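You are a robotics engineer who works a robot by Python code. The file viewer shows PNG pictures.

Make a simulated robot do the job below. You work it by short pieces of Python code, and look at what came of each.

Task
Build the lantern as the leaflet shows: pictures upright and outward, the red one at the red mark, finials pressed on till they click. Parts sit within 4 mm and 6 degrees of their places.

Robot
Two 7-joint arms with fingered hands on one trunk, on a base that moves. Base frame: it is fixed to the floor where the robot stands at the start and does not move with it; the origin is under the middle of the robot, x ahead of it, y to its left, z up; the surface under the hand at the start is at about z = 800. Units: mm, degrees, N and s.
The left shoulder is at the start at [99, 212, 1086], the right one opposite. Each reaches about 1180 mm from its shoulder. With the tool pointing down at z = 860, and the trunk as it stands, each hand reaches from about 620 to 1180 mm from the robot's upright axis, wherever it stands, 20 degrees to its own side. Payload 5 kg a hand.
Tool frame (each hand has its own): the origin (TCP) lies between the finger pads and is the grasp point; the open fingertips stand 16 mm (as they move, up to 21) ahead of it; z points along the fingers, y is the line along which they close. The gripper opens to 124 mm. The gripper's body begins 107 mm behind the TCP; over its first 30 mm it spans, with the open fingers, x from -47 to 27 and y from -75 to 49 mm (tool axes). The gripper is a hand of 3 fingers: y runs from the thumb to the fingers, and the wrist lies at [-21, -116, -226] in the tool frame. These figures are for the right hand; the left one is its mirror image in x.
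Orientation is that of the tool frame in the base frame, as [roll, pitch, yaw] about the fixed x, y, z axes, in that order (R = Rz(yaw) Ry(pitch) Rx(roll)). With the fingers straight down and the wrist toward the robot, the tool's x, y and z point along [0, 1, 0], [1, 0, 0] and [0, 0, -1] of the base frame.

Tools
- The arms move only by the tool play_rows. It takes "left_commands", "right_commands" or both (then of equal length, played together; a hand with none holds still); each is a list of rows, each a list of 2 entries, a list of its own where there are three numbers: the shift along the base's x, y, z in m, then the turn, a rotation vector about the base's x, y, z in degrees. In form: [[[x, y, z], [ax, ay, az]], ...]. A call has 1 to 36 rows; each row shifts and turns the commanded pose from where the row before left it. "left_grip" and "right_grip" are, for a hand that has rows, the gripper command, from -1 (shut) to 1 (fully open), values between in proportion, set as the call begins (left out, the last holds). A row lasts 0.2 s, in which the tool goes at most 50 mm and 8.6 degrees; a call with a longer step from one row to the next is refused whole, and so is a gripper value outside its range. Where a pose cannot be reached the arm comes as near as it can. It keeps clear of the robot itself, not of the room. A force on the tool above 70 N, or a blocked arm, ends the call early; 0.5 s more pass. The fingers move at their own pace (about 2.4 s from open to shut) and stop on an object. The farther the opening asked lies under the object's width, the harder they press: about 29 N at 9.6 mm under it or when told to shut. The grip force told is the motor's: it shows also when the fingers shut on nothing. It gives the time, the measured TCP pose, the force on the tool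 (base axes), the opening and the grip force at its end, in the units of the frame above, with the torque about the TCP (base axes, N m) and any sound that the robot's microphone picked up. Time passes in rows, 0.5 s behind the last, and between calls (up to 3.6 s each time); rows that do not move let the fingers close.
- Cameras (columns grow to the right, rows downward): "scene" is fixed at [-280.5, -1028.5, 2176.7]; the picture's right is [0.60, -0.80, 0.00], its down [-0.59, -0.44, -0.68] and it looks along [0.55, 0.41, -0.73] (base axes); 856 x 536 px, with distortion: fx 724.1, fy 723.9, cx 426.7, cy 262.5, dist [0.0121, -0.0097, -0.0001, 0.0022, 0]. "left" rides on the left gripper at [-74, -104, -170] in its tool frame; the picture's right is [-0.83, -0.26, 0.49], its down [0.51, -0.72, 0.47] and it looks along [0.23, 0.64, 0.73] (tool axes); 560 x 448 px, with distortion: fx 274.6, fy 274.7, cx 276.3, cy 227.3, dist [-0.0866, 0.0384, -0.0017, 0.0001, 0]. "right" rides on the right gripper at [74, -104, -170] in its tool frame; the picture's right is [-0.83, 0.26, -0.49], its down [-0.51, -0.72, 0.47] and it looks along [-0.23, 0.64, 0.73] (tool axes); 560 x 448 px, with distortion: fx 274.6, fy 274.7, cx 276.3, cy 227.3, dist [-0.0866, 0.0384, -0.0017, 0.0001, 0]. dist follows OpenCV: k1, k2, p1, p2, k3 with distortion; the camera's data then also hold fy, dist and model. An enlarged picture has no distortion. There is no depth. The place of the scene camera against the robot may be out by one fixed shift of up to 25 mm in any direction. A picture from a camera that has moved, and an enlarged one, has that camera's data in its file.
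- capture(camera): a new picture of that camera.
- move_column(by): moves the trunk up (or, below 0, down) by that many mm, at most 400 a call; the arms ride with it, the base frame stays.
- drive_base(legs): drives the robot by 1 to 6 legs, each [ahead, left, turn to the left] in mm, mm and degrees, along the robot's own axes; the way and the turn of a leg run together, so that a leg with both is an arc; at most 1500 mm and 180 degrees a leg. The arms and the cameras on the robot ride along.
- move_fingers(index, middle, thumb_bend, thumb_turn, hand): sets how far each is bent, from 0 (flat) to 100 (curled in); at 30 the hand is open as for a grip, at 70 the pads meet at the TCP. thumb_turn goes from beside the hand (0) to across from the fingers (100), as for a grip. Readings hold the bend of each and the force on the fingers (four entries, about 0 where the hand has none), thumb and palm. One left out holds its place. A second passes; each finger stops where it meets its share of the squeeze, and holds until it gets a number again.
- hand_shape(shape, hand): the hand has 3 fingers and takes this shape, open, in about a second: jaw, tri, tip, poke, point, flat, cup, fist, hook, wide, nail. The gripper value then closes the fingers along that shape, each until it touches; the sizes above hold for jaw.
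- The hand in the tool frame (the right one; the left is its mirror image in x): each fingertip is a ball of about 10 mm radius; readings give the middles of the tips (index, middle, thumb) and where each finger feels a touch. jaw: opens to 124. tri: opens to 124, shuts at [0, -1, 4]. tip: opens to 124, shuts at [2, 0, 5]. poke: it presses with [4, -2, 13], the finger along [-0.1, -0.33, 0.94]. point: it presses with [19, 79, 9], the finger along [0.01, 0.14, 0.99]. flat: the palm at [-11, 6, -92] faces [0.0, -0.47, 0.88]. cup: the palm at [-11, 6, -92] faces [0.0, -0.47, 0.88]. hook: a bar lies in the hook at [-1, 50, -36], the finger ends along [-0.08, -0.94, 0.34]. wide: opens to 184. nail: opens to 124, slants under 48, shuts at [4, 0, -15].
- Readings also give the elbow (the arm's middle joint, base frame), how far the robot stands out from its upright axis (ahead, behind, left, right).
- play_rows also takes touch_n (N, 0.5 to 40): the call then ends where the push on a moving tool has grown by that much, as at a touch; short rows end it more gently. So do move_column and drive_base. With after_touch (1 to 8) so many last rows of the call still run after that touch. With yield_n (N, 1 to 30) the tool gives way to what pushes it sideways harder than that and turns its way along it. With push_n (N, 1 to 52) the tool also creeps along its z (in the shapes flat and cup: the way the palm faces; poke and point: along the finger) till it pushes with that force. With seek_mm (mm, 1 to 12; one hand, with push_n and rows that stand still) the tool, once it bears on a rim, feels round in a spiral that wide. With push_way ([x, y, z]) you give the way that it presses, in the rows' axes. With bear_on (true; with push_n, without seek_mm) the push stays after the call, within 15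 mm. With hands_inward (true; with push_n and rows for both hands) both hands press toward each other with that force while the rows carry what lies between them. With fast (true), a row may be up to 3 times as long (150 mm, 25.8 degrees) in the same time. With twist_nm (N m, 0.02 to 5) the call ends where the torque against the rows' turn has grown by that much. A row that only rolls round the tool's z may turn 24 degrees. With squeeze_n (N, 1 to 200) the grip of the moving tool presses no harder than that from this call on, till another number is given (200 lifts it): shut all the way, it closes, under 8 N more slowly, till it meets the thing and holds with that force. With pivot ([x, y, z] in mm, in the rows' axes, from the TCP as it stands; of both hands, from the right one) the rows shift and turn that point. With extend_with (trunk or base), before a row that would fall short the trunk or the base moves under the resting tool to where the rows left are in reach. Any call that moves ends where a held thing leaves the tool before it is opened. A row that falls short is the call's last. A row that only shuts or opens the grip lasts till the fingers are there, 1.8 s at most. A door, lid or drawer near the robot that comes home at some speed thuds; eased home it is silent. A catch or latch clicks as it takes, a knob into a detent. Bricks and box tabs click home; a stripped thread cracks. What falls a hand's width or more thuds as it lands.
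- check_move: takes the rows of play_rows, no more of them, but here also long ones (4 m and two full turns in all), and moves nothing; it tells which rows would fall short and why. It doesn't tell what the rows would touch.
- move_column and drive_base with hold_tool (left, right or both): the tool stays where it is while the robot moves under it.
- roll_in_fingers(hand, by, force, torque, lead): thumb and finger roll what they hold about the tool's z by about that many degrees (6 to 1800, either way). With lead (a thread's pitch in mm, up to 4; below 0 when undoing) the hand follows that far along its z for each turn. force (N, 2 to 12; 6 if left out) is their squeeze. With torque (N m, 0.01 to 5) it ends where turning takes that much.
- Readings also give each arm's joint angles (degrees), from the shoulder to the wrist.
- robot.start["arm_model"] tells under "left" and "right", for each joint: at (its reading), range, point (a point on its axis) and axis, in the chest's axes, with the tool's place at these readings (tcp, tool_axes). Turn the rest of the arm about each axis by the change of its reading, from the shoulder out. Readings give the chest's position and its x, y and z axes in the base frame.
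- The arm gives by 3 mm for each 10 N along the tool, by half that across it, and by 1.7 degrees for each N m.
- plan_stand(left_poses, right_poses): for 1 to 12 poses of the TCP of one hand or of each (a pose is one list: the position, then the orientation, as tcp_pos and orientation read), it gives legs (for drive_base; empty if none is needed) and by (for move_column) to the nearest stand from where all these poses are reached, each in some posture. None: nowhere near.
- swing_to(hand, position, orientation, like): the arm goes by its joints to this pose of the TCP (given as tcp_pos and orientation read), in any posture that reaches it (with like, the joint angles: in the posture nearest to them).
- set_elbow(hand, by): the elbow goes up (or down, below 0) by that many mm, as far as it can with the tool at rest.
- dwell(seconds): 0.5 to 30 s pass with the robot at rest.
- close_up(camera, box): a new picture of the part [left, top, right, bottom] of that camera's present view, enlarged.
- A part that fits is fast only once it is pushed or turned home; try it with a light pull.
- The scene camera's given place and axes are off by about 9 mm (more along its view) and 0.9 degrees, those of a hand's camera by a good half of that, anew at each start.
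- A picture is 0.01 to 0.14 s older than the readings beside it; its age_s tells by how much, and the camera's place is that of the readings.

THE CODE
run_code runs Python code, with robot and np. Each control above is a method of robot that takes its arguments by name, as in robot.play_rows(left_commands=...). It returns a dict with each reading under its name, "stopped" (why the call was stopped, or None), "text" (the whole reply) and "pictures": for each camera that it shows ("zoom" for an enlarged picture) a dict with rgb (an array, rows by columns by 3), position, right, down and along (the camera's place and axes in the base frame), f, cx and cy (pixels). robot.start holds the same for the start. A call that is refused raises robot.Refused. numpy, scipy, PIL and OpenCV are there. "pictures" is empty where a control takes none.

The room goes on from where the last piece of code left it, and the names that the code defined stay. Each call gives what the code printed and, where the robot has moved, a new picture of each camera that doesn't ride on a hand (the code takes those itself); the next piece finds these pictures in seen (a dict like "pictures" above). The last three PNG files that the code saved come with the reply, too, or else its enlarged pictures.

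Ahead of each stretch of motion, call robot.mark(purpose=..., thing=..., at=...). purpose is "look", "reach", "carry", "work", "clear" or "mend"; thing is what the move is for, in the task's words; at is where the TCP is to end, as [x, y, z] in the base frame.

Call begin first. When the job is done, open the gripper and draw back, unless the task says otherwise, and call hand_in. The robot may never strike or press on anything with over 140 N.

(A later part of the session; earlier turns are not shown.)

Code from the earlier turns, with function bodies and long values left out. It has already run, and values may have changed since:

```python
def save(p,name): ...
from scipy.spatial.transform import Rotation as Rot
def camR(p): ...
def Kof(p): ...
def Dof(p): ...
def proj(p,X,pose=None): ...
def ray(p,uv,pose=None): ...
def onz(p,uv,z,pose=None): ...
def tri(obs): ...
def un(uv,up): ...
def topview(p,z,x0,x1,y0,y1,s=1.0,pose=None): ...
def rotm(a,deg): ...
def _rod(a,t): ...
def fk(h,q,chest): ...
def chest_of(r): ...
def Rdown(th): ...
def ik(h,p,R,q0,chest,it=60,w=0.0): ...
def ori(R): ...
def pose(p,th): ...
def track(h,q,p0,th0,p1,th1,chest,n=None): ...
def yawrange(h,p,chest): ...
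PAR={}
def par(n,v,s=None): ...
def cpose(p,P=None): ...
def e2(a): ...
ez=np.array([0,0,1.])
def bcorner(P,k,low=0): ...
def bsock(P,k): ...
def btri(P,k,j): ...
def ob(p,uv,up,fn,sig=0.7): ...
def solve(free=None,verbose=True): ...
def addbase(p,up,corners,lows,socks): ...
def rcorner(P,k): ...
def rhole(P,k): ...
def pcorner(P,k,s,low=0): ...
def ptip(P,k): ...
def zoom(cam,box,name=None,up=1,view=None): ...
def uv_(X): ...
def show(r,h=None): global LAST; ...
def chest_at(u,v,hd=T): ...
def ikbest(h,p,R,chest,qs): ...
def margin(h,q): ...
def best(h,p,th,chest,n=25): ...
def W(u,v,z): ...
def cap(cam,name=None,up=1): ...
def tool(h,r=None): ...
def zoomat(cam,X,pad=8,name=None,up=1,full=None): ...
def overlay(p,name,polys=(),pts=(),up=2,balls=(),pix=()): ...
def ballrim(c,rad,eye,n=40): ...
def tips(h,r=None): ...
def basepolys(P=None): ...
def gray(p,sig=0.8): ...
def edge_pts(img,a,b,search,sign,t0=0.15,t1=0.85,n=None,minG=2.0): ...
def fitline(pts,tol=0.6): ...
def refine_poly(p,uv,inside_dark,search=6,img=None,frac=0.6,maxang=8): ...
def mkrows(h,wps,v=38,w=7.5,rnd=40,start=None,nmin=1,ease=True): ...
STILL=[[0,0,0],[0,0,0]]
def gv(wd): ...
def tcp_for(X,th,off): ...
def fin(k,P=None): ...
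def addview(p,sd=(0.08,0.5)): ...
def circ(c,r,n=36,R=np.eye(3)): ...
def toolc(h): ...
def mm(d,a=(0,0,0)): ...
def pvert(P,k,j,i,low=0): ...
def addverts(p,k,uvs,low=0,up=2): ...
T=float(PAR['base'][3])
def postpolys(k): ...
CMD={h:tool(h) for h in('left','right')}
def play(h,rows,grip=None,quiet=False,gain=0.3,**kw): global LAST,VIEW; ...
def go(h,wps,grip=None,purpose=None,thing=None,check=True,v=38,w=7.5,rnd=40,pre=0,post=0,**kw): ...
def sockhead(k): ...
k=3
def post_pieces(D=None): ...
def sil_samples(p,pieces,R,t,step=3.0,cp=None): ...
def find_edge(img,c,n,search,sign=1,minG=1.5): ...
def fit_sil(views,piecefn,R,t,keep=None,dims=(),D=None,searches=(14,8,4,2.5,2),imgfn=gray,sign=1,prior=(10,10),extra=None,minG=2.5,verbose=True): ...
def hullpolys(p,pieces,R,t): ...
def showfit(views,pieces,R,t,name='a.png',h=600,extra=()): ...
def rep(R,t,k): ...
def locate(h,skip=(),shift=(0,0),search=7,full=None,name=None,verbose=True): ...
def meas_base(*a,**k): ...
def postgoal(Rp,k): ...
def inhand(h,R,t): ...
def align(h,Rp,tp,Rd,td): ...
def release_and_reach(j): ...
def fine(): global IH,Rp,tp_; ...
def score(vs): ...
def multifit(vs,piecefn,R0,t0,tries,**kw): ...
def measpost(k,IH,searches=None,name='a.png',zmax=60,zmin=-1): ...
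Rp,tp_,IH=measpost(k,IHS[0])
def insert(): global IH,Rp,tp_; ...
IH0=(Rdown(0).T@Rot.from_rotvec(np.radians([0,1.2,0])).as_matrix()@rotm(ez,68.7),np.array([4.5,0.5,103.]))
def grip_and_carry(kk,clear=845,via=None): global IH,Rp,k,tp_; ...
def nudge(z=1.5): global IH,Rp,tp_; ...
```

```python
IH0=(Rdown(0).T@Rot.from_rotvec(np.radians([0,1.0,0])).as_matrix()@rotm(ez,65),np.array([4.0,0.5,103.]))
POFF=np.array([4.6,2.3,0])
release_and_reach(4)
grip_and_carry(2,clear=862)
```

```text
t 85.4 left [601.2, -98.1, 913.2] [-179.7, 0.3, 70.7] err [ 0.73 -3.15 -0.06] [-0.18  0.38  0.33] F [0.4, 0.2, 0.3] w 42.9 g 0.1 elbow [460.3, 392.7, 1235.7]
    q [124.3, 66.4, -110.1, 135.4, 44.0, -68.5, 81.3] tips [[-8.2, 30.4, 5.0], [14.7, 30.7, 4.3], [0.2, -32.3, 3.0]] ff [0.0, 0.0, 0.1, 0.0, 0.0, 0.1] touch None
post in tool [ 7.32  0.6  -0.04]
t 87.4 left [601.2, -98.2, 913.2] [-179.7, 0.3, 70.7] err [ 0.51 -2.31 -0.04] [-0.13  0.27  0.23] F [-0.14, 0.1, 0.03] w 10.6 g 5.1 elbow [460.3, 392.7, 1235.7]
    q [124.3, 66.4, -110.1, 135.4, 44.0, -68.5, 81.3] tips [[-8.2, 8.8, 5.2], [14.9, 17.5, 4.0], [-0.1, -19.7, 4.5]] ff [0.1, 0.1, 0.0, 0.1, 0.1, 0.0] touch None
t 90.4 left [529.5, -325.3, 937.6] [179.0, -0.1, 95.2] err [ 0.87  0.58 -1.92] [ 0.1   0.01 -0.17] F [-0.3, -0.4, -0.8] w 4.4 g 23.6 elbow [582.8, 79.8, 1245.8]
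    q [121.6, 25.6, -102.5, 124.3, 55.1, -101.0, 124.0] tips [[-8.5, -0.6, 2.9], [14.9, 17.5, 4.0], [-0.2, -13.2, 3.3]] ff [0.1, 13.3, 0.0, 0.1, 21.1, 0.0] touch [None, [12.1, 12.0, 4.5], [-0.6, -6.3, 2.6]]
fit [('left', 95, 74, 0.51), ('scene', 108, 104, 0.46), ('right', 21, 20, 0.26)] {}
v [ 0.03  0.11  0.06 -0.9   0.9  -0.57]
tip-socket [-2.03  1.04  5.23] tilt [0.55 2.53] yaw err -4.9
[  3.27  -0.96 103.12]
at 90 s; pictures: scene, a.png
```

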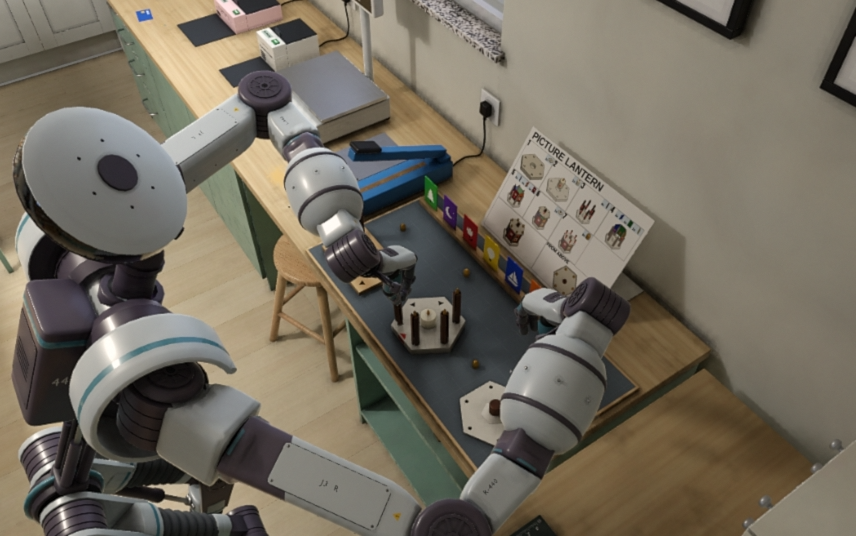

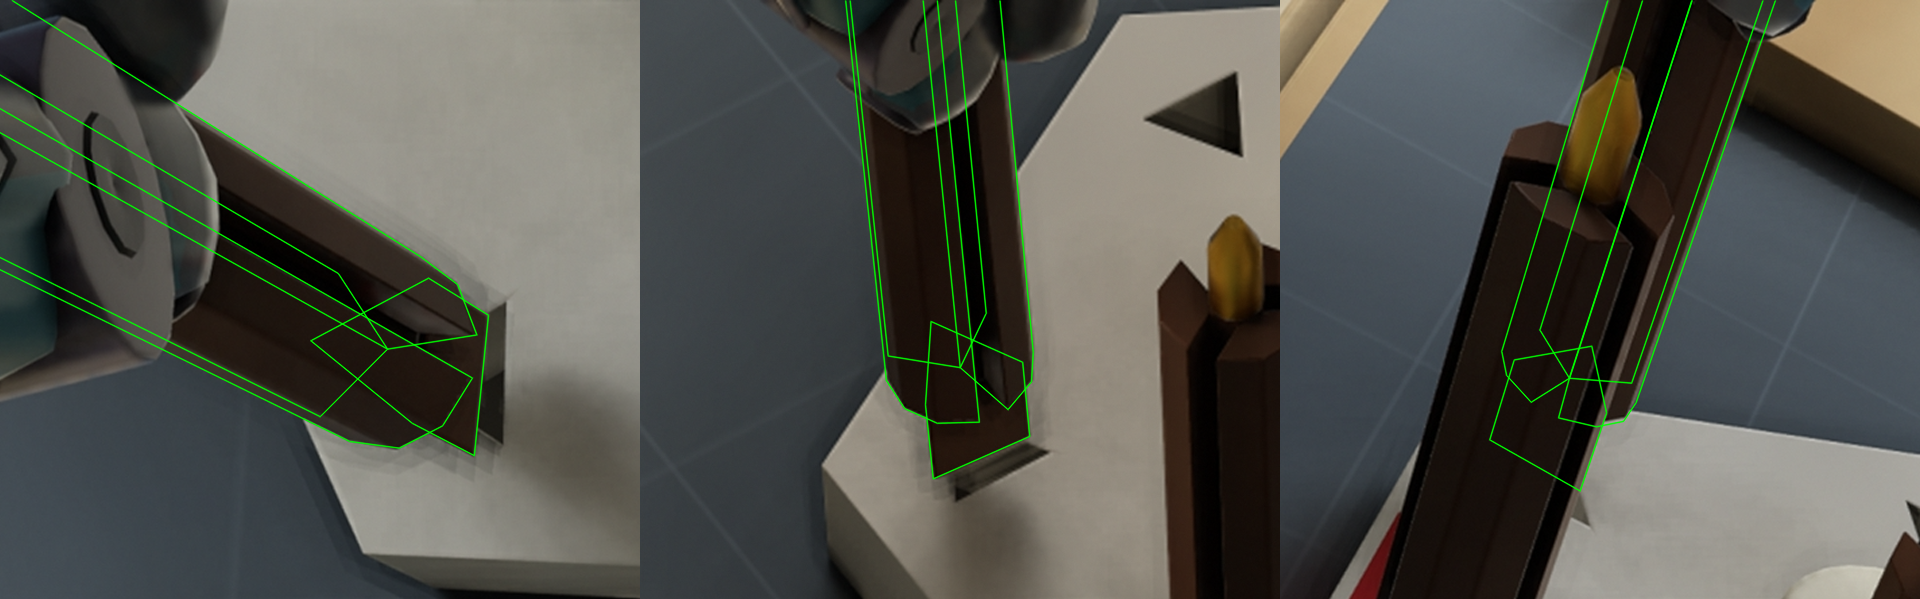

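```python
nudge(2.5)
```

```text
t 91.3 left [529.2, -331.0, 935.8] [178.2, -2.7, 100.2] err [-1.44  0.39 -0.15] [ 0.2   0.02 -0.02] F [0.4, -0.9, 0.0] w 3.9 g 23.6 elbow [580.5, 47.4, 1269.0]
    q [124.2, 21.6, -105.5, 121.0, 59.9, -102.8, 128.7] tips [[-8.5, -0.6, 2.9], [14.9, 17.5, 4.0], [-0.2, -13.2, 3.3]] ff [0.0, 13.2, 0.0, 0.0, 21.2, 0.0] touch [None, [12.2, 11.1, 5.7], [-0.6, -5.7, 3.3]]
fit [('left', 69, 54, 0.42), ('scene', 98, 82, 0.44), ('right', 30, 29, 0.26)] {}
v [-0.08  0.05 -0.03 -0.07 -0.33 -0.44]
tip-socket [ 0.31 -0.72  0.19] tilt [-0.25 -0.1 ] yaw err 0.5
[  3.87   0.16 106.76]
at 91 s; pictures: scene, a.png
```

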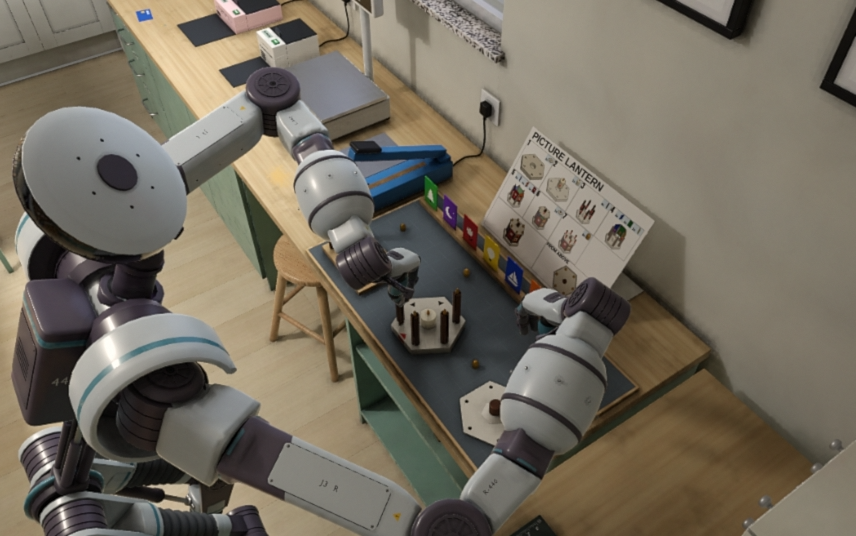

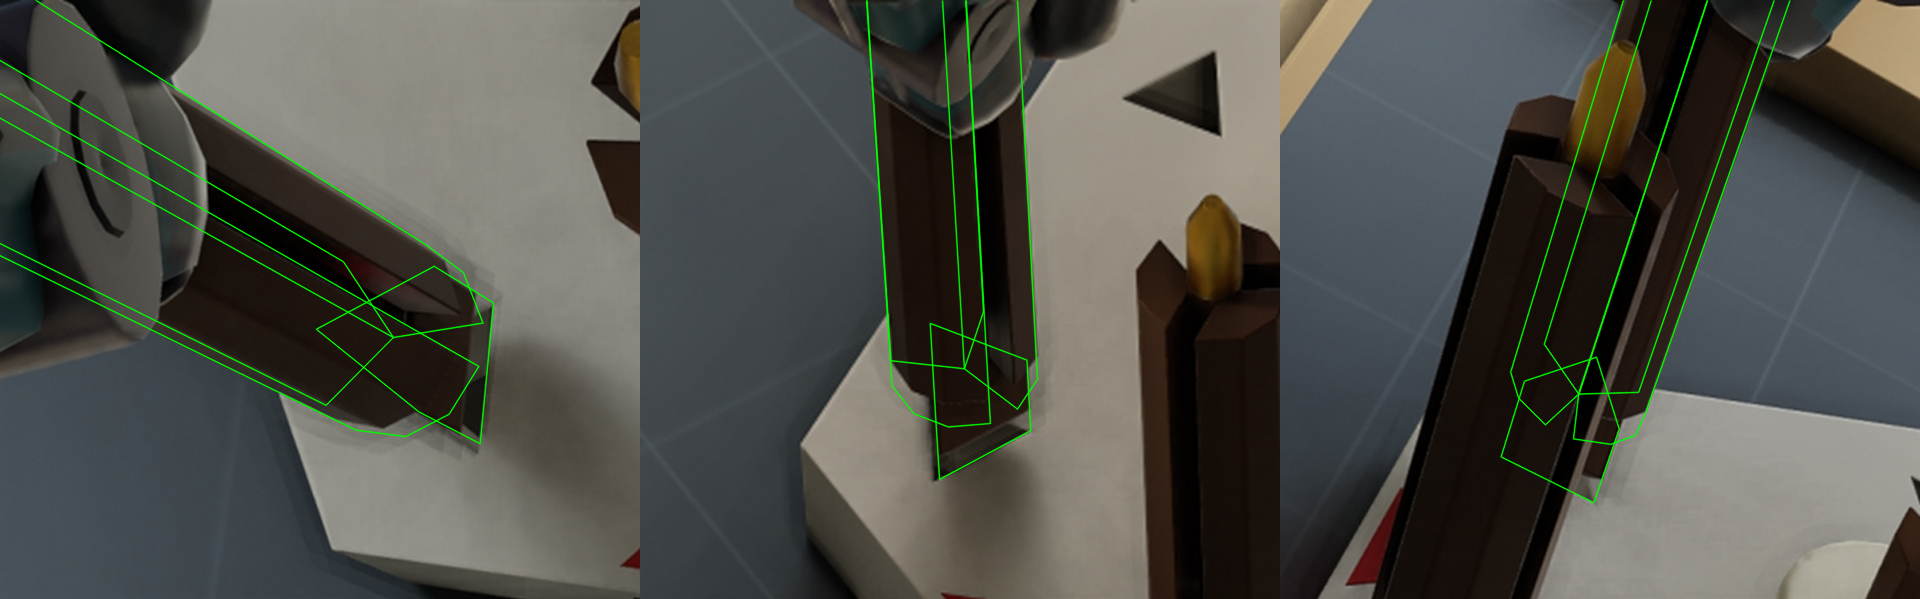

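```python
Rp,tp_,IH=measpost(k,(IH[0],np.array([3.5,-0.5,103.])),zmin=12); print(IH[1])
```

```text
fit [('left', 52, 42, 0.47), ('scene', 60, 56, 0.34), ('right', 25, 25, 0.36)] {}
v [-0.09  0.07 -0.03 -0.   -0.36 -0.25]
tip-socket [ 0.14 -1.01  4.94] tilt [0.12 0.44] yaw err 1.5
[  3.87   0.15 102.13]
at 91 s; pictures: a.png
```

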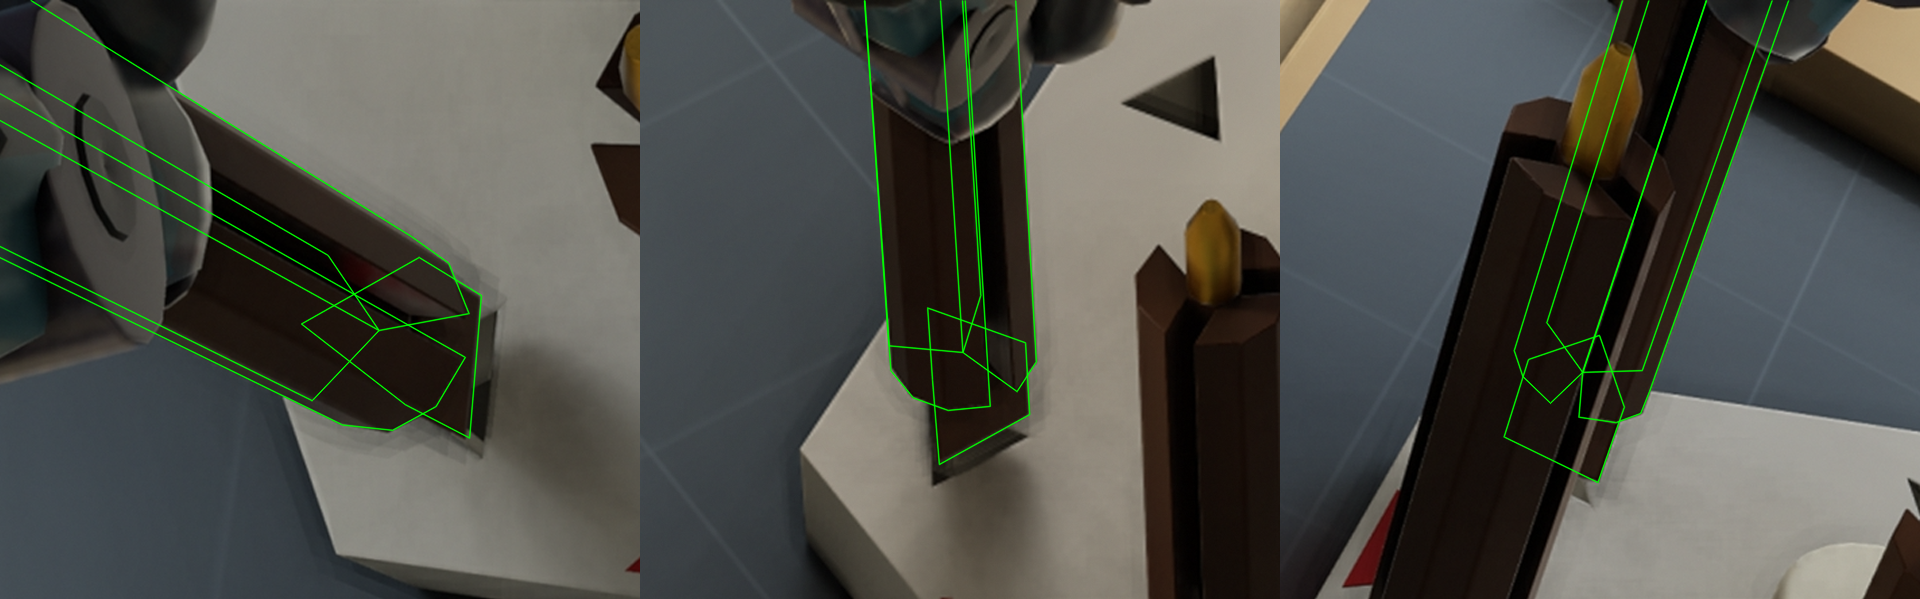

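```python
def insert():
    global IH,Rp,tp_
    d=tp_-bsock(PAR,k); a=np.degrees(Rot.from_matrix(postgoal(Rp,k)@Rp.T).as_rotvec())[2]
    robot.mark(purpose='carry',thing='post',at=(tool('left')[1]-d-[0,0,14]).tolist())
    r=play('left',[mm([-d[0],-d[1],-max(0,d[2]-2.5)],[0,0,0.7*a]),mm([0,0,-1]),mm([0,0,-1.5]),mm([0,0,-2])]+[mm([0,0,-3])]*6,touch_n=3)
    Rp,tp_,IH=measpost(k,IH,zmin=10,name='b.png'); print(IH[1])
insert()
```

```text
t 92.5 left [530.3, -330.6, 932.4] [178.3, -2.6, 99.3] err [ 0.23 -0.34 21.44] [0.03 0.09 0.15] F [-0.5, 0.5, 0.0] w 4.5 g 19.0 elbow [583.1, 50.3, 1266.4]
    q [124.1, 22.0, -105.7, 121.4, 59.1, -102.2, 127.9] tips [[-8.5, -0.6, 2.9], [15.8, 16.8, 4.6], [0.4, -12.6, 3.0]] ff [0.0, 10.9, 0.0, 0.0, 17.4, 0.0] touch [None, [13.1, 9.9, 4.8], [1.1, -7.3, 3.3]]
    STOP stopped in row 4 (left hand): the force on the tool changed by as much as was asked; the commanded pose now lies on the row's line, as far along as the tool got {}
fit [('left', 58, 45, 0.51), ('scene', 61, 53, 0.37), ('right', 26, 26, 0.26)] {}
v [-0.01  0.01  0.08  0.11  0.58 -0.8 ]
tip-socket [0.08 3.4  2.1 ] tilt [-0.06 -0.92] yaw err 1.8
[  6.81  -0.7  101.36]
at 93 s; pictures: scene, b.png
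```

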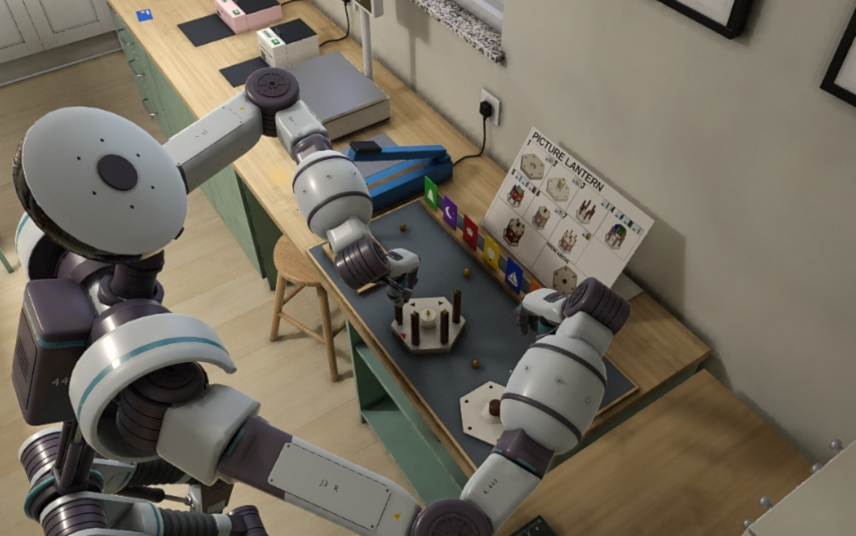

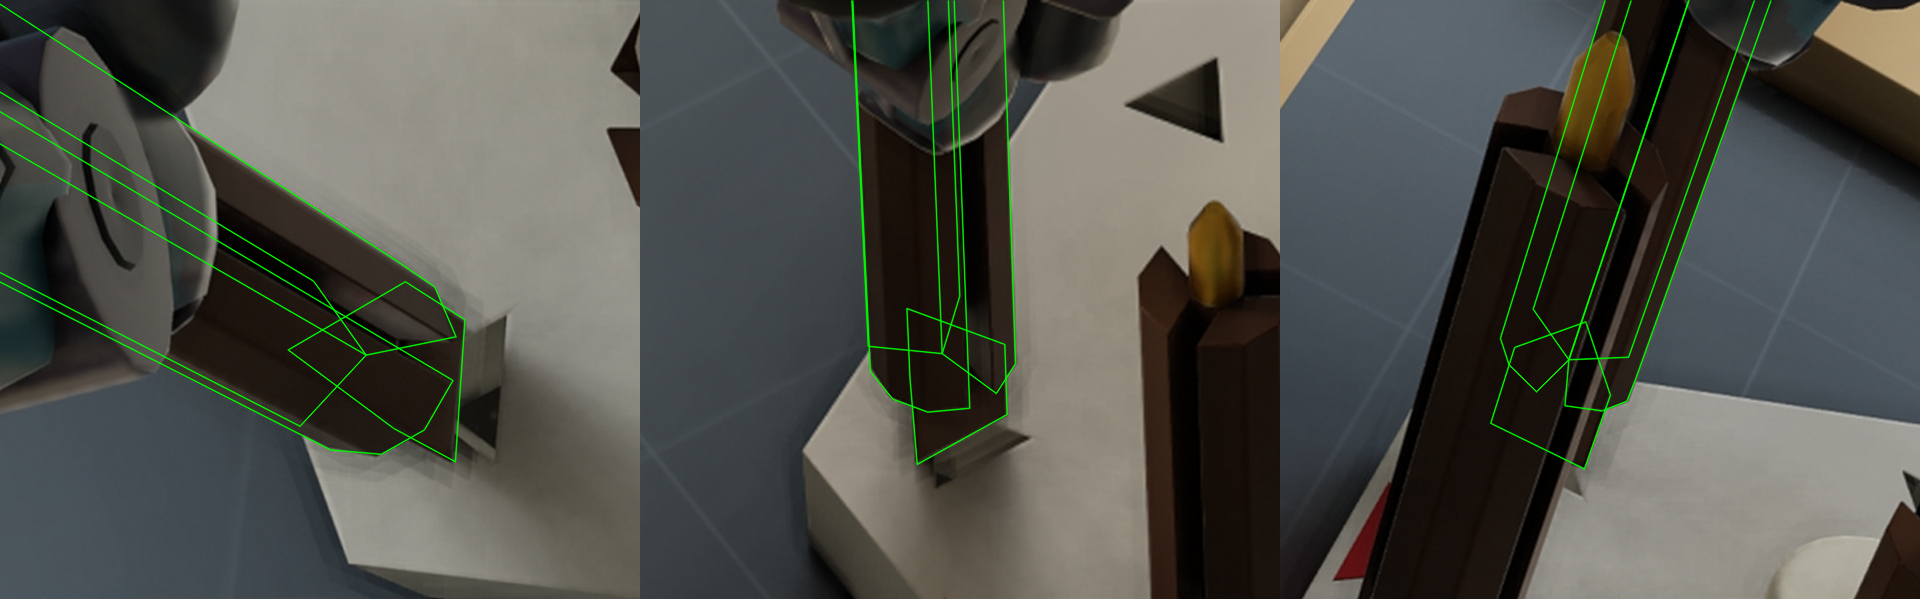

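```python
def nudge(z=1.5,zmin=12):
    global IH,Rp,tp_
    Rd=postgoal(Rp,k); dR=Rd@Rp.T; Rc,tc=toolc('left')
    d=bsock(PAR,k)+[0,0,z]+dR@(tc-tp_)-tc; a=np.degrees(Rot.from_matrix(dR).as_rotvec())
    n=int(max(2,np.ceil(np.linalg.norm(a)/3.5)))
    robot.mark(purpose='carry',thing='post',at=(tool('left')[1]+d).tolist())
    play('left',[mm(d/n,a/n)]*n)
    Rp,tp_,IH=measpost(k,IH,zmin=zmin); print(IH[1])
nudge(2.5)
```

```text
t 93.2 left [529.7, -331.2, 934.8] [178.3, -1.9, 97.5] err [-0.32  1.17  1.82] [ 0.22 -0.18 -0.04] F [-0.2, 1.1, -0.4] w 4.5 g 19.1 elbow [582.9, 56.9, 1266.7]
    q [124.1, 22.7, -105.7, 122.1, 58.0, -100.9, 126.8] tips [[-9.2, -0.8, 2.6], [15.8, 16.8, 4.6], [0.4, -12.6, 3.0]] ff [0.1, 11.0, 0.0, 0.0, 17.3, 0.1] touch [None, [12.2, 10.3, 4.3], [0.8, -7.0, 3.2]]
fit [('left', 58, 50, 0.43), ('scene', 60, 58, 0.3), ('right', 24, 24, 0.45)] {}
v [-0.12  0.06  0.12 -0.21 -0.14 -1.  ]
tip-socket [1.36 1.74 2.42] tilt [-0.6  -0.88] yaw err 0.5
[  7.88   1.37 102.91]
at 93 s; pictures: scene, a.png
```

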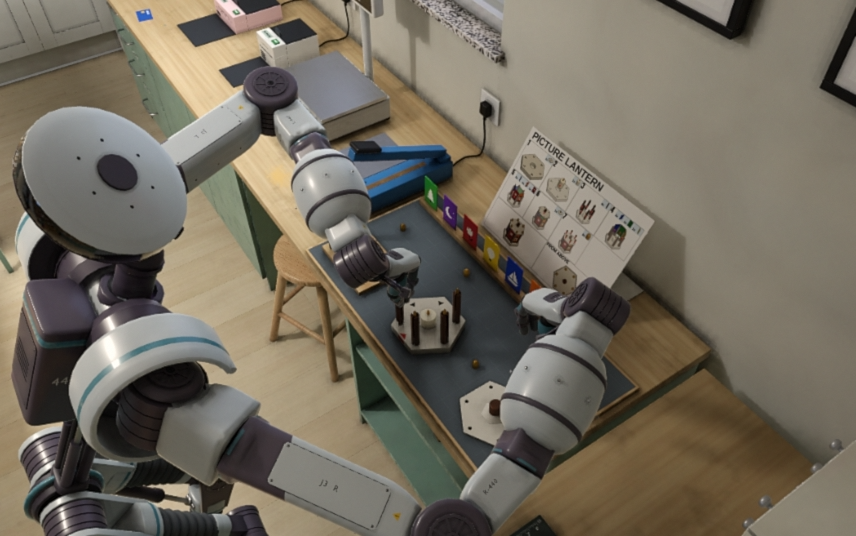

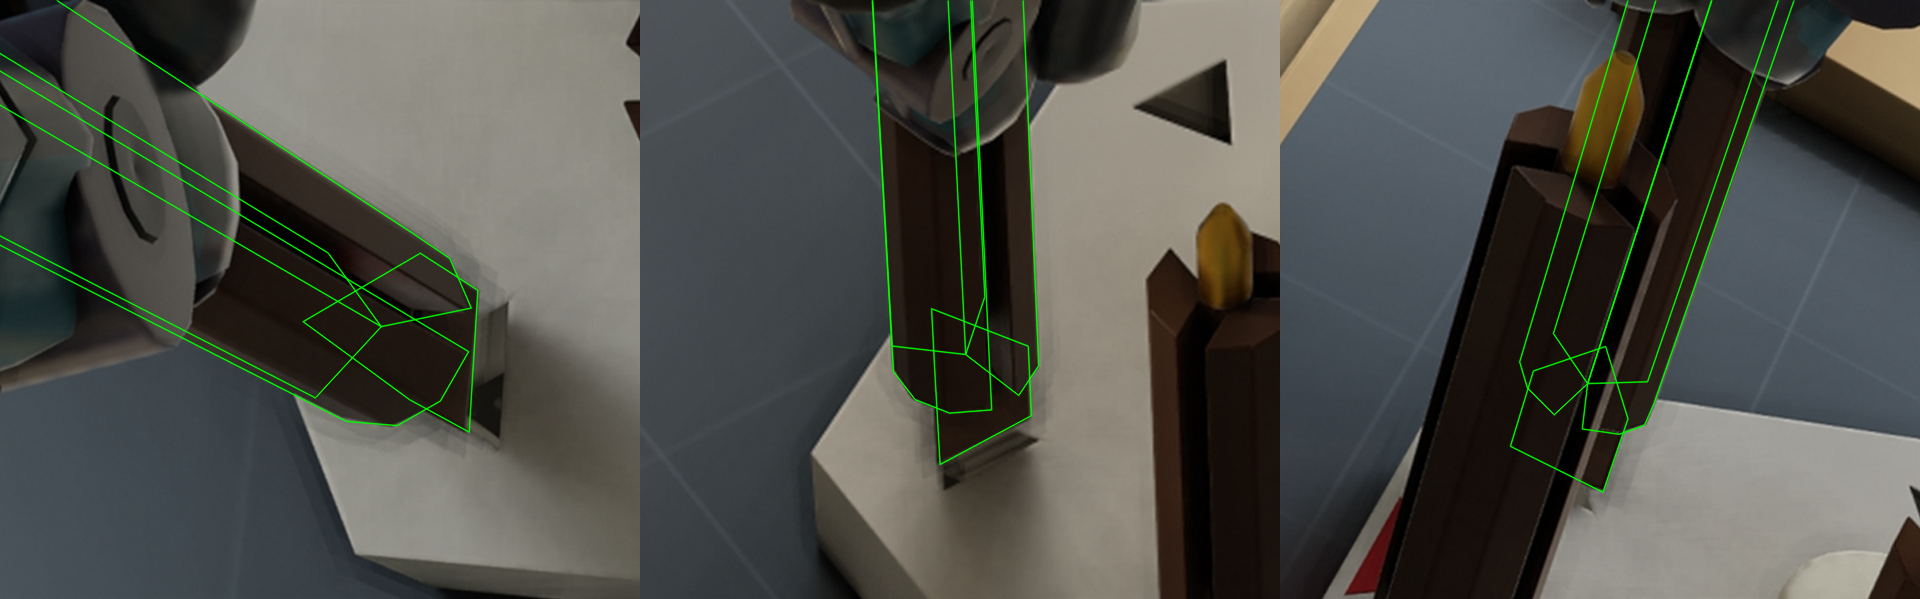

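```python
insert()
```

```text
t 95.0 left [529.2, -334.3, 925.8] [178.6, -1.7, 97.1] err [ 0.63 -0.54 14.78] [-0.08  0.15 -0.1 ] F [0.3, -0.8, -1.9] w 3.5 g 15.6 elbow [586.2, 55.1, 1260.0]
    q [123.3, 22.7, -105.7, 122.0, 57.3, -100.4, 126.7] tips [[-6.7, 0.2, 3.5], [16.2, 16.1, 4.4], [-0.3, -15.4, 2.9]] ff [0.1, 10.7, 0.0, 0.0, 15.3, 0.0] touch [None, [12.8, 10.0, 5.3], [2.0, -8.2, 3.1]]
    STOP stopped in row 6 (left hand): the force on the tool changed by as much as was asked; the commanded pose now lies on the row's line, as far along as the tool got {}
fit [('left', 48, 31, 0.57), ('scene', 60, 55, 0.37), ('right', 26, 26, 0.37)] {}
v [-0.02 -0.1   0.08  0.74  0.34  0.38]
tip-socket [-0.15 -0.24 -4.76] tilt [-1.46 -1.  ] yaw err 1.6
[  8.83  -0.91 102.85]
at 95 s; pictures: scene, b.png
```

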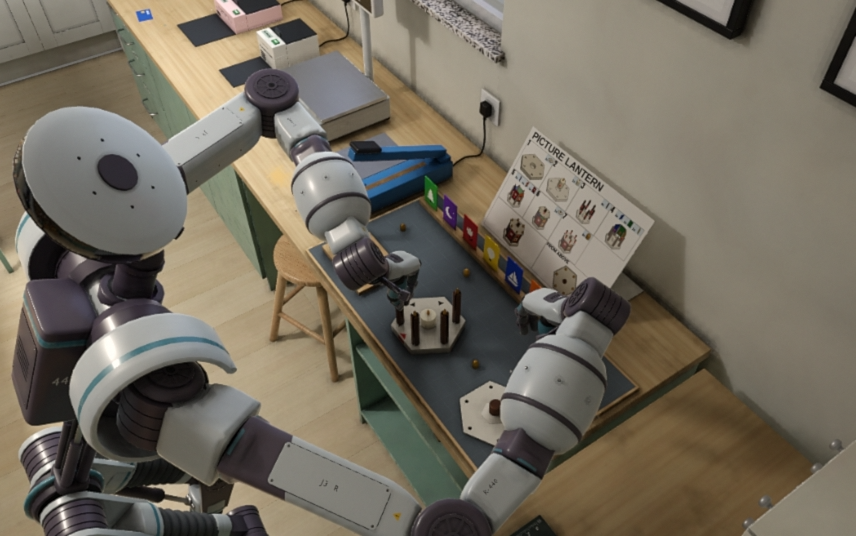

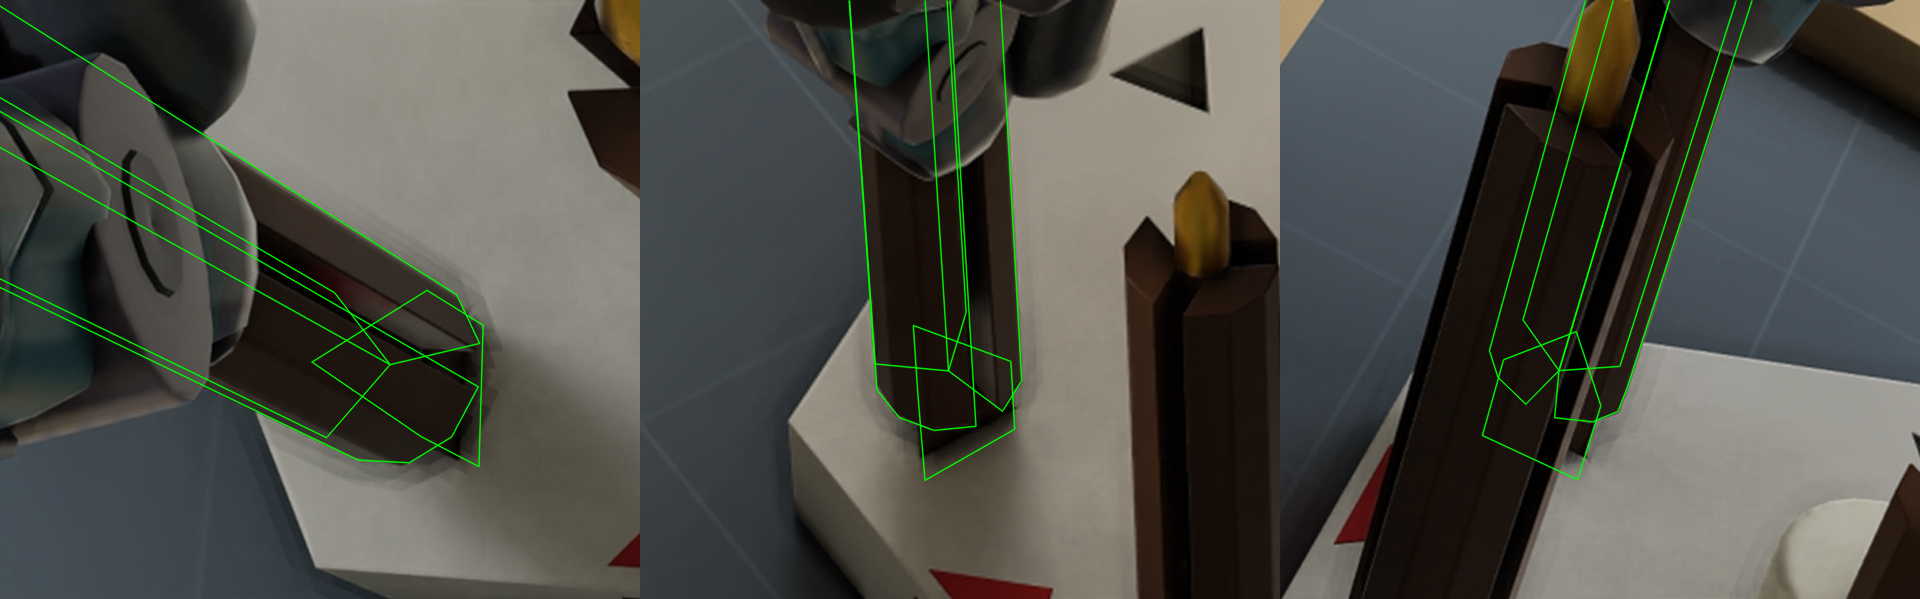

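```python
robot.mark(purpose='carry',thing='post',at=(tool('left')[1]+[2.3,1.6,-10]).tolist())
r=play('left',[mm([2.3,1.6,-0.5])]+[mm([0,0,-2.5])]*6,touch_n=6)
Rp,tp_,IH=measpost(k,IH,zmin=14,name='b.png'); print(IH[1])
```

```text
t 97.0 left [531.2, -332.2, 916.4] [178.8, -1.7, 97.0] err [-0.3  0.5  6.1] [-0.02  0.2  -0.09] F [-0.9, -0.4, 1.9] w 3.5 g 24.4 elbow [585.5, 59.7, 1251.9]
    q [122.4, 23.0, -106.1, 121.6, 56.1, -99.9, 126.4] tips [[-8.7, -0.9, 3.5], [16.2, 16.1, 4.4], [0.6, -13.7, 3.1]] ff [0.1, 14.4, 0.1, 0.1, 24.5, 0.0] touch [None, [13.7, 10.2, 3.8], [1.2, -6.2, 3.4]]
    STOP stopped in row 7 (left hand): the force on the tool changed by as much as was asked; the commanded pose now lies on the row's line, as far along as the tool got {}
fit [('left', 21, 16, 0.48), ('scene', 57, 53, 0.36), ('right', 7, 5, 0.44)] {}
v [-0.11 -0.04  0.07  0.62 -0.3   0.02]
tip-socket [ -4.05  -3.56 -13.66] tilt [4.6  3.07] yaw err 0.2
[  5.26  -6.56 101.49]
at 97 s; pictures: scene, b.png
```

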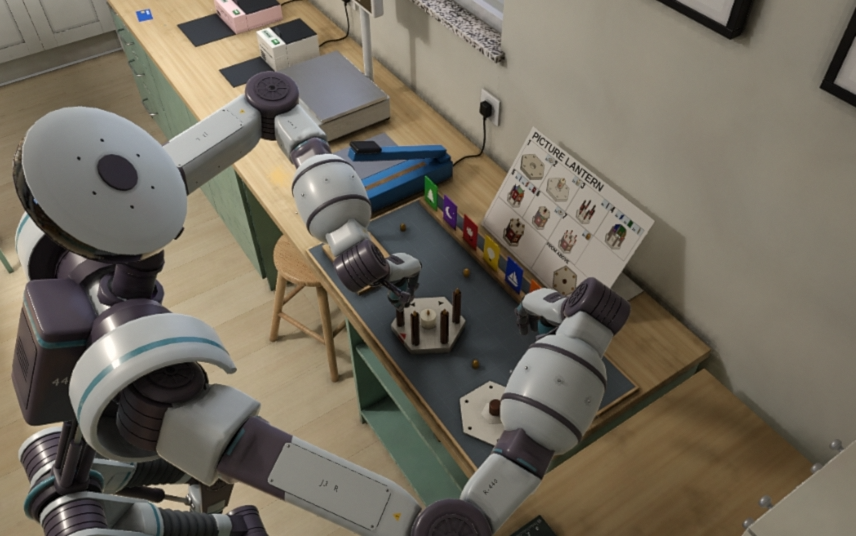

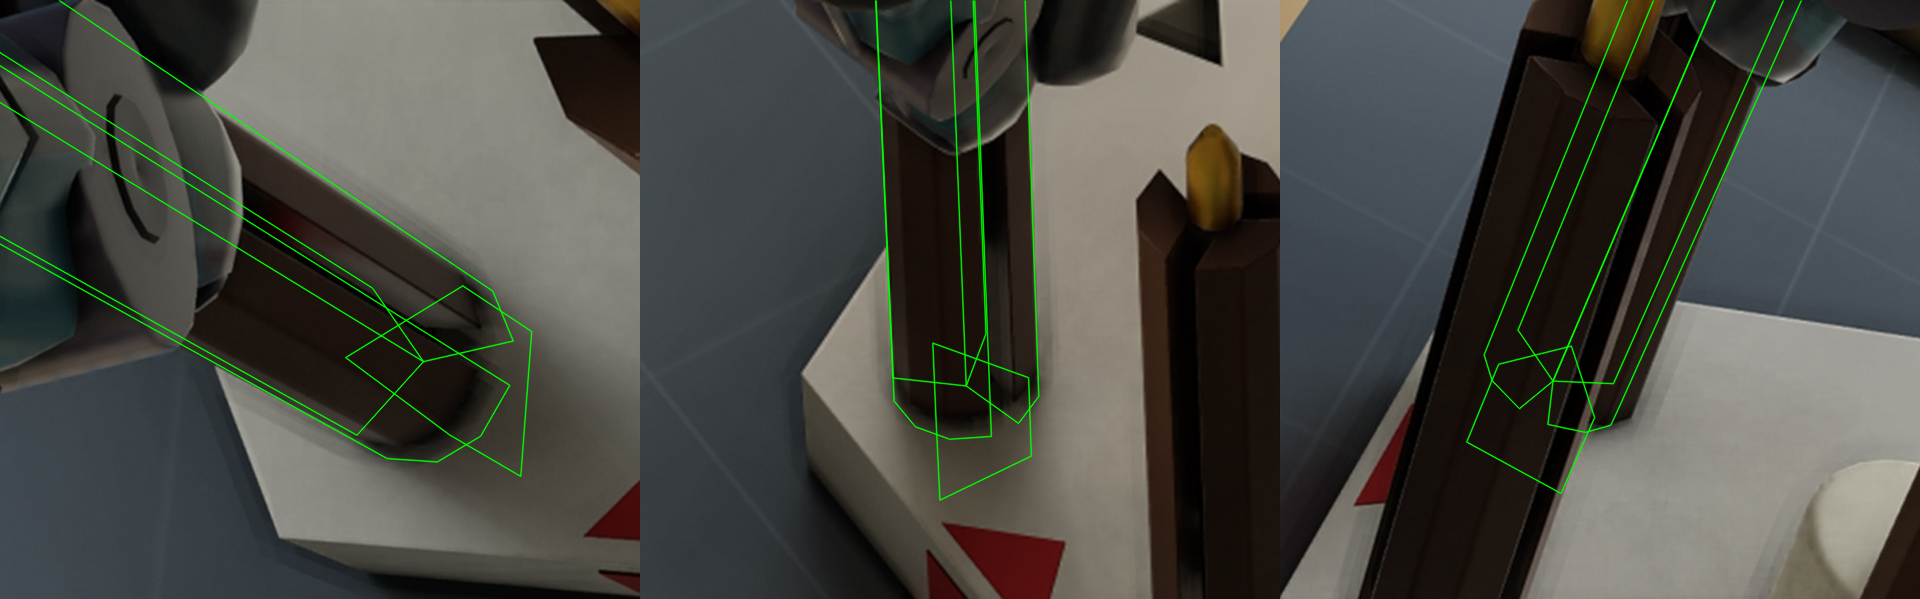

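```python
_play=play
def play(h,rows,grip=None,quiet=False,gain=0.4,**kw):
    R,p=CMD[h]
    r=_play(h,rows,grip,quiet,gain,**kw)
    if r['stopped'] and 'push_n' not in kw and 'yield_n' not in kw and 'row ' in r['stopped']:
        import re
        n=int(re.search(r'row (\d+)',r['stopped']).group(1)); pm=tool(h)[1]
        for d,w in rows[:n]: p=p+np.array(d)*1000; R=Rot.from_rotvec(np.radians(w)).as_matrix()@R
        d=np.array(rows[n-1][0]); 
        if np.linalg.norm(d)>0:
            d/=np.linalg.norm(d); p=p+d*((pm-p)@d); CMD[h]=(R,p+gain*(pm-p))
    return r
def grip_post(j):
    R,t=tool('left'); off=R.T@(np.r_[ptip(PAR,j)[:2],t[2]]-t); e=off-POFF; e[2]=0
    d=R@e*0.8 if np.abs(e).max()>0.9 else np.zeros(3)
    robot.mark(purpose='reach',thing='post',at=(t+d).tolist())
    r=play('left',([mm(d)] if d.any() else [])+[STILL]*6,grip=-1,squeeze_n=24)
    if r['left_finger forces'][4]<6: r=play('left',[STILL]*2)
    assert r['left_finger forces'][4]>6
def carry_post(kk,clear=845):
    global k,IH,Rp,tp_
    k=kk; th=sockhead(k); p0=CMD['left'][1]
    Rg=rotm(ez,th+60)@IH0[0].T; g=bsock(PAR,k)+[0,0,9]-Rg@IH0[1]; zc=clear+103
    go('left',[(np.r_[p0[:2],max(zc,p0[2]+55)],None),(np.r_[g[:2],max(zc,g[2]+22)],Rg),(g,None)],purpose='carry',thing='post',v=30,rnd=22)
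    Rp,tp_,IH=measpost(k,IH0); print(IH[1])
POFF=np.array([4.2,2.3,0])
CMD['left']=(CMD['left'][0],CMD['left'][1]+[0.2,-0.3,0])
release_and_reach(3)
grip_post(3)
```

```text
t 102.7 left [624.9, -24.8, 913.2] [179.7, -0.1, 70.6] err [-0.92 -0.74 -0.06] [-0.01 -0.32  0.23] F [0.1, 0.2, 0.2] w 43.2 g 0.1 elbow [399.8, 449.5, 1235.1]
    q [126.8, 76.3, -112.8, 134.0, 45.4, -62.1, 71.5] tips [[-8.1, 30.9, 5.3], [15.2, 31.0, 5.0], [0.5, -31.9, 3.2]] ff [0.0, 0.0, 0.1, 0.1, 0.1, 0.0] touch None
post in tool [5.19 2.94 0.02]
t 105.7 left [626.6, -25.0, 913.1] [179.7, -0.1, 70.6] err [ 0.4  -1.23 -0.14] [-0.   -0.19  0.14] F [0.06, -0.02, 0.07] w 7.6 g 23.7 elbow [399.8, 449.5, 1235.1]
    q [126.8, 76.4, -112.8, 133.9, 45.4, -62.0, 71.3] tips [[-10.0, 10.3, 3.8], [15.1, 11.9, 5.7], [-0.5, -16.6, 4.1]] ff [13.3, 13.9, 0.0, 0.0, 21.4, 0.0] touch [[-5.2, 6.7, 3.9], [11.4, 7.5, 5.9], [-0.2, -9.0, 2.5]]
at 106 s; pictures: scene, a.png
```

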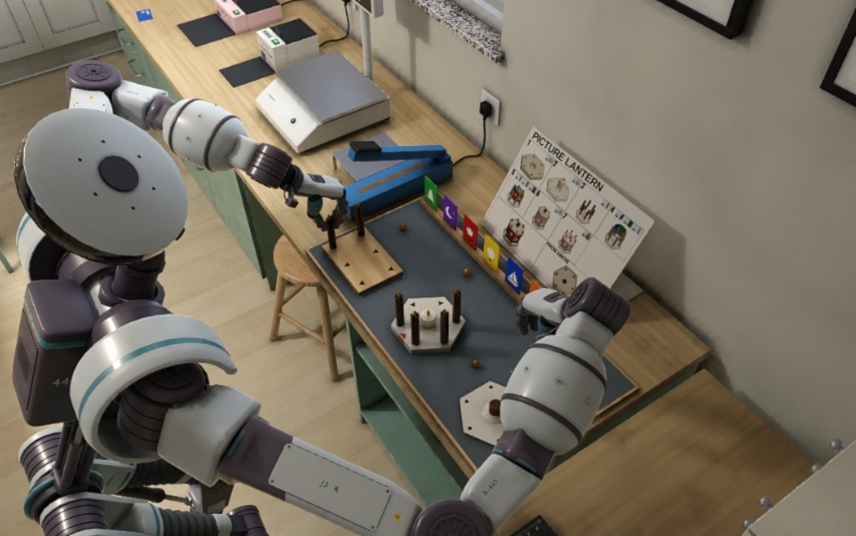

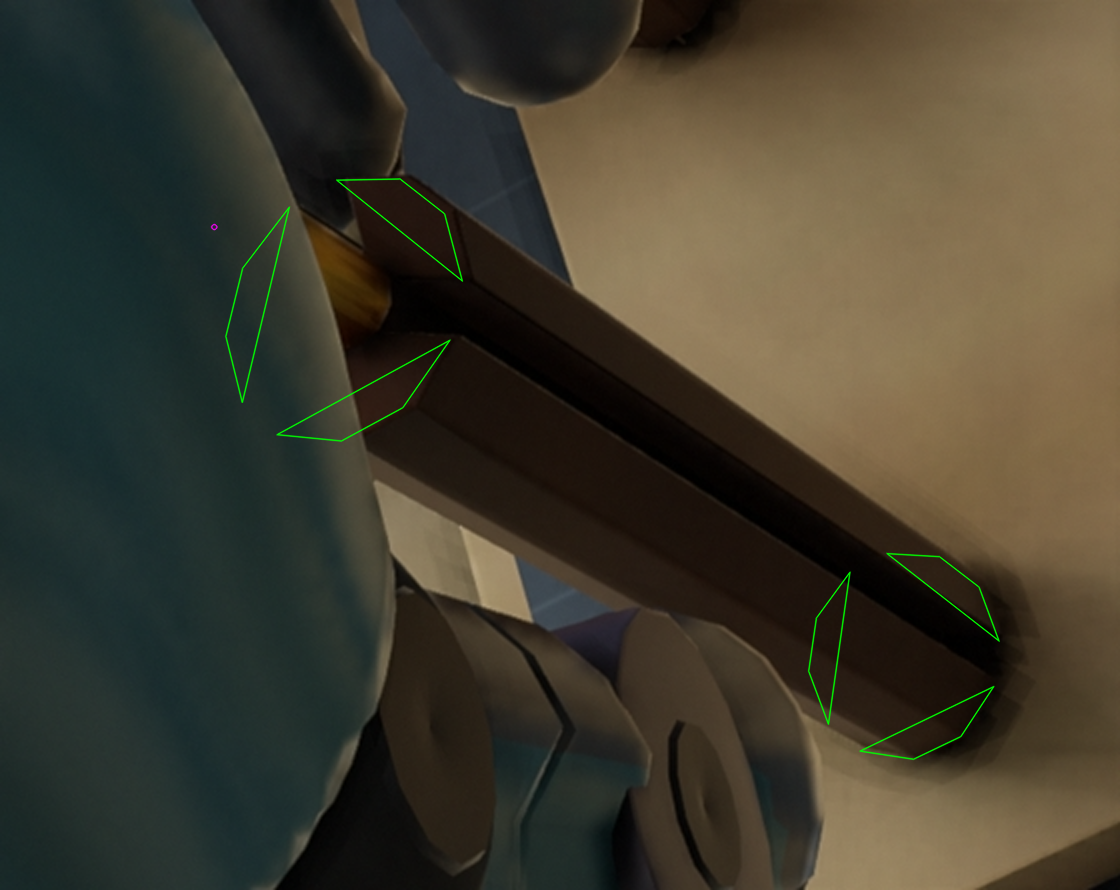

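```python
carry_post(1,clear=862)
```

```text
t 109.0 left [590.4, -308.7, 940.0] [179.0, -0.3, 35.3] err [-0.39  1.51 -0.52] [ 0.17 -0.24 -0.07] F [0.0, -0.4, 0.2] w 8.8 g 16.4 elbow [555.3, 229.6, 1270.8]
    q [125.4, 43.7, -108.2, 121.1, 55.6, -50.9, 57.4] tips [[-8.5, 11.2, 4.8], [15.4, 11.7, 4.6], [-1.4, -17.4, 3.4]] ff [12.0, 11.5, 0.0, 0.0, 15.5, 0.0] touch [[-3.2, 7.4, 3.8], [12.4, 5.7, 5.4], [1.6, -9.2, 2.9]]
fit [('left', 74, 58, 0.36), ('scene', 67, 36, 0.49), ('right', 70, 50, 0.36)] {}
v [-0.01  0.02  0.06 -0.55  0.1   0.36]
tip-socket [1.31 4.73 8.65] tilt [-0.98 -0.7 ] yaw err 5.3
[  7.11  -0.63 103.17]
at 109 s; pictures: scene, a.png
```

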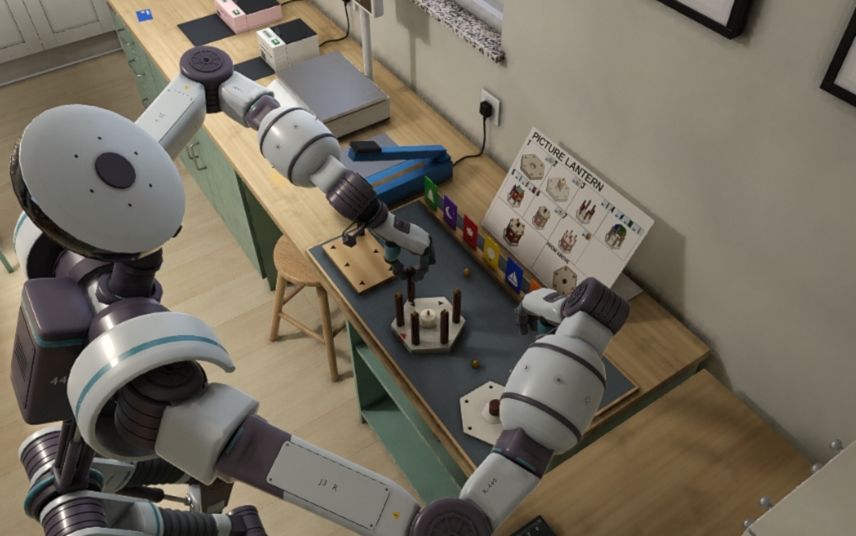

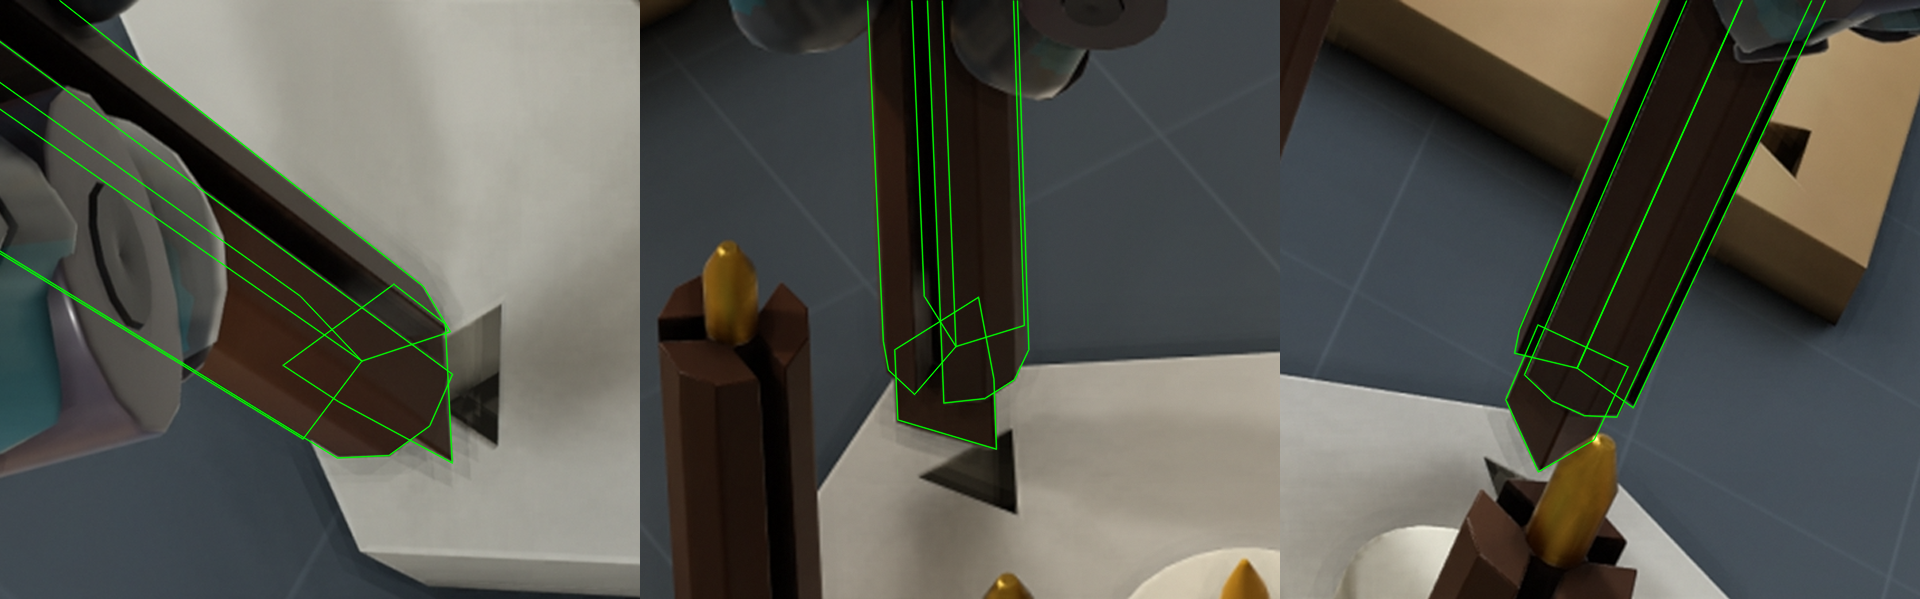

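```python
nudge(3,zmin=-1)
```

```text
t 109.9 left [590.5, -312.4, 934.8] [178.7, 1.3, 30.1] err [-0.4  0.2 -0. ] [-0.37  0.04  0.07] F [-0.4, 0.8, -0.6] w 9.1 g 16.7 elbow [553.4, 234.5, 1268.7]
    q [125.2, 44.1, -108.7, 119.5, 59.8, -46.0, 49.9] tips [[-8.5, 11.2, 4.8], [15.4, 11.7, 4.6], [-1.4, -17.4, 3.4]] ff [11.9, 11.5, 0.0, 0.1, 15.4, 0.0] touch [[-2.4, 7.9, 4.3], [11.7, 5.8, 4.6], [0.9, -9.2, 2.7]]
fit [('left', 56, 32, 0.59), ('scene', 87, 75, 0.43), ('right', 43, 39, 0.32)] {}
v [-0.04  0.03  0.06 -0.45 -0.15  0.49]
tip-socket [-1.09 -1.16  1.63] tilt [0.26 0.51] yaw err 0.7
[  6.97  -1.68 104.95]
at 110 s; pictures: scene, a.png
```

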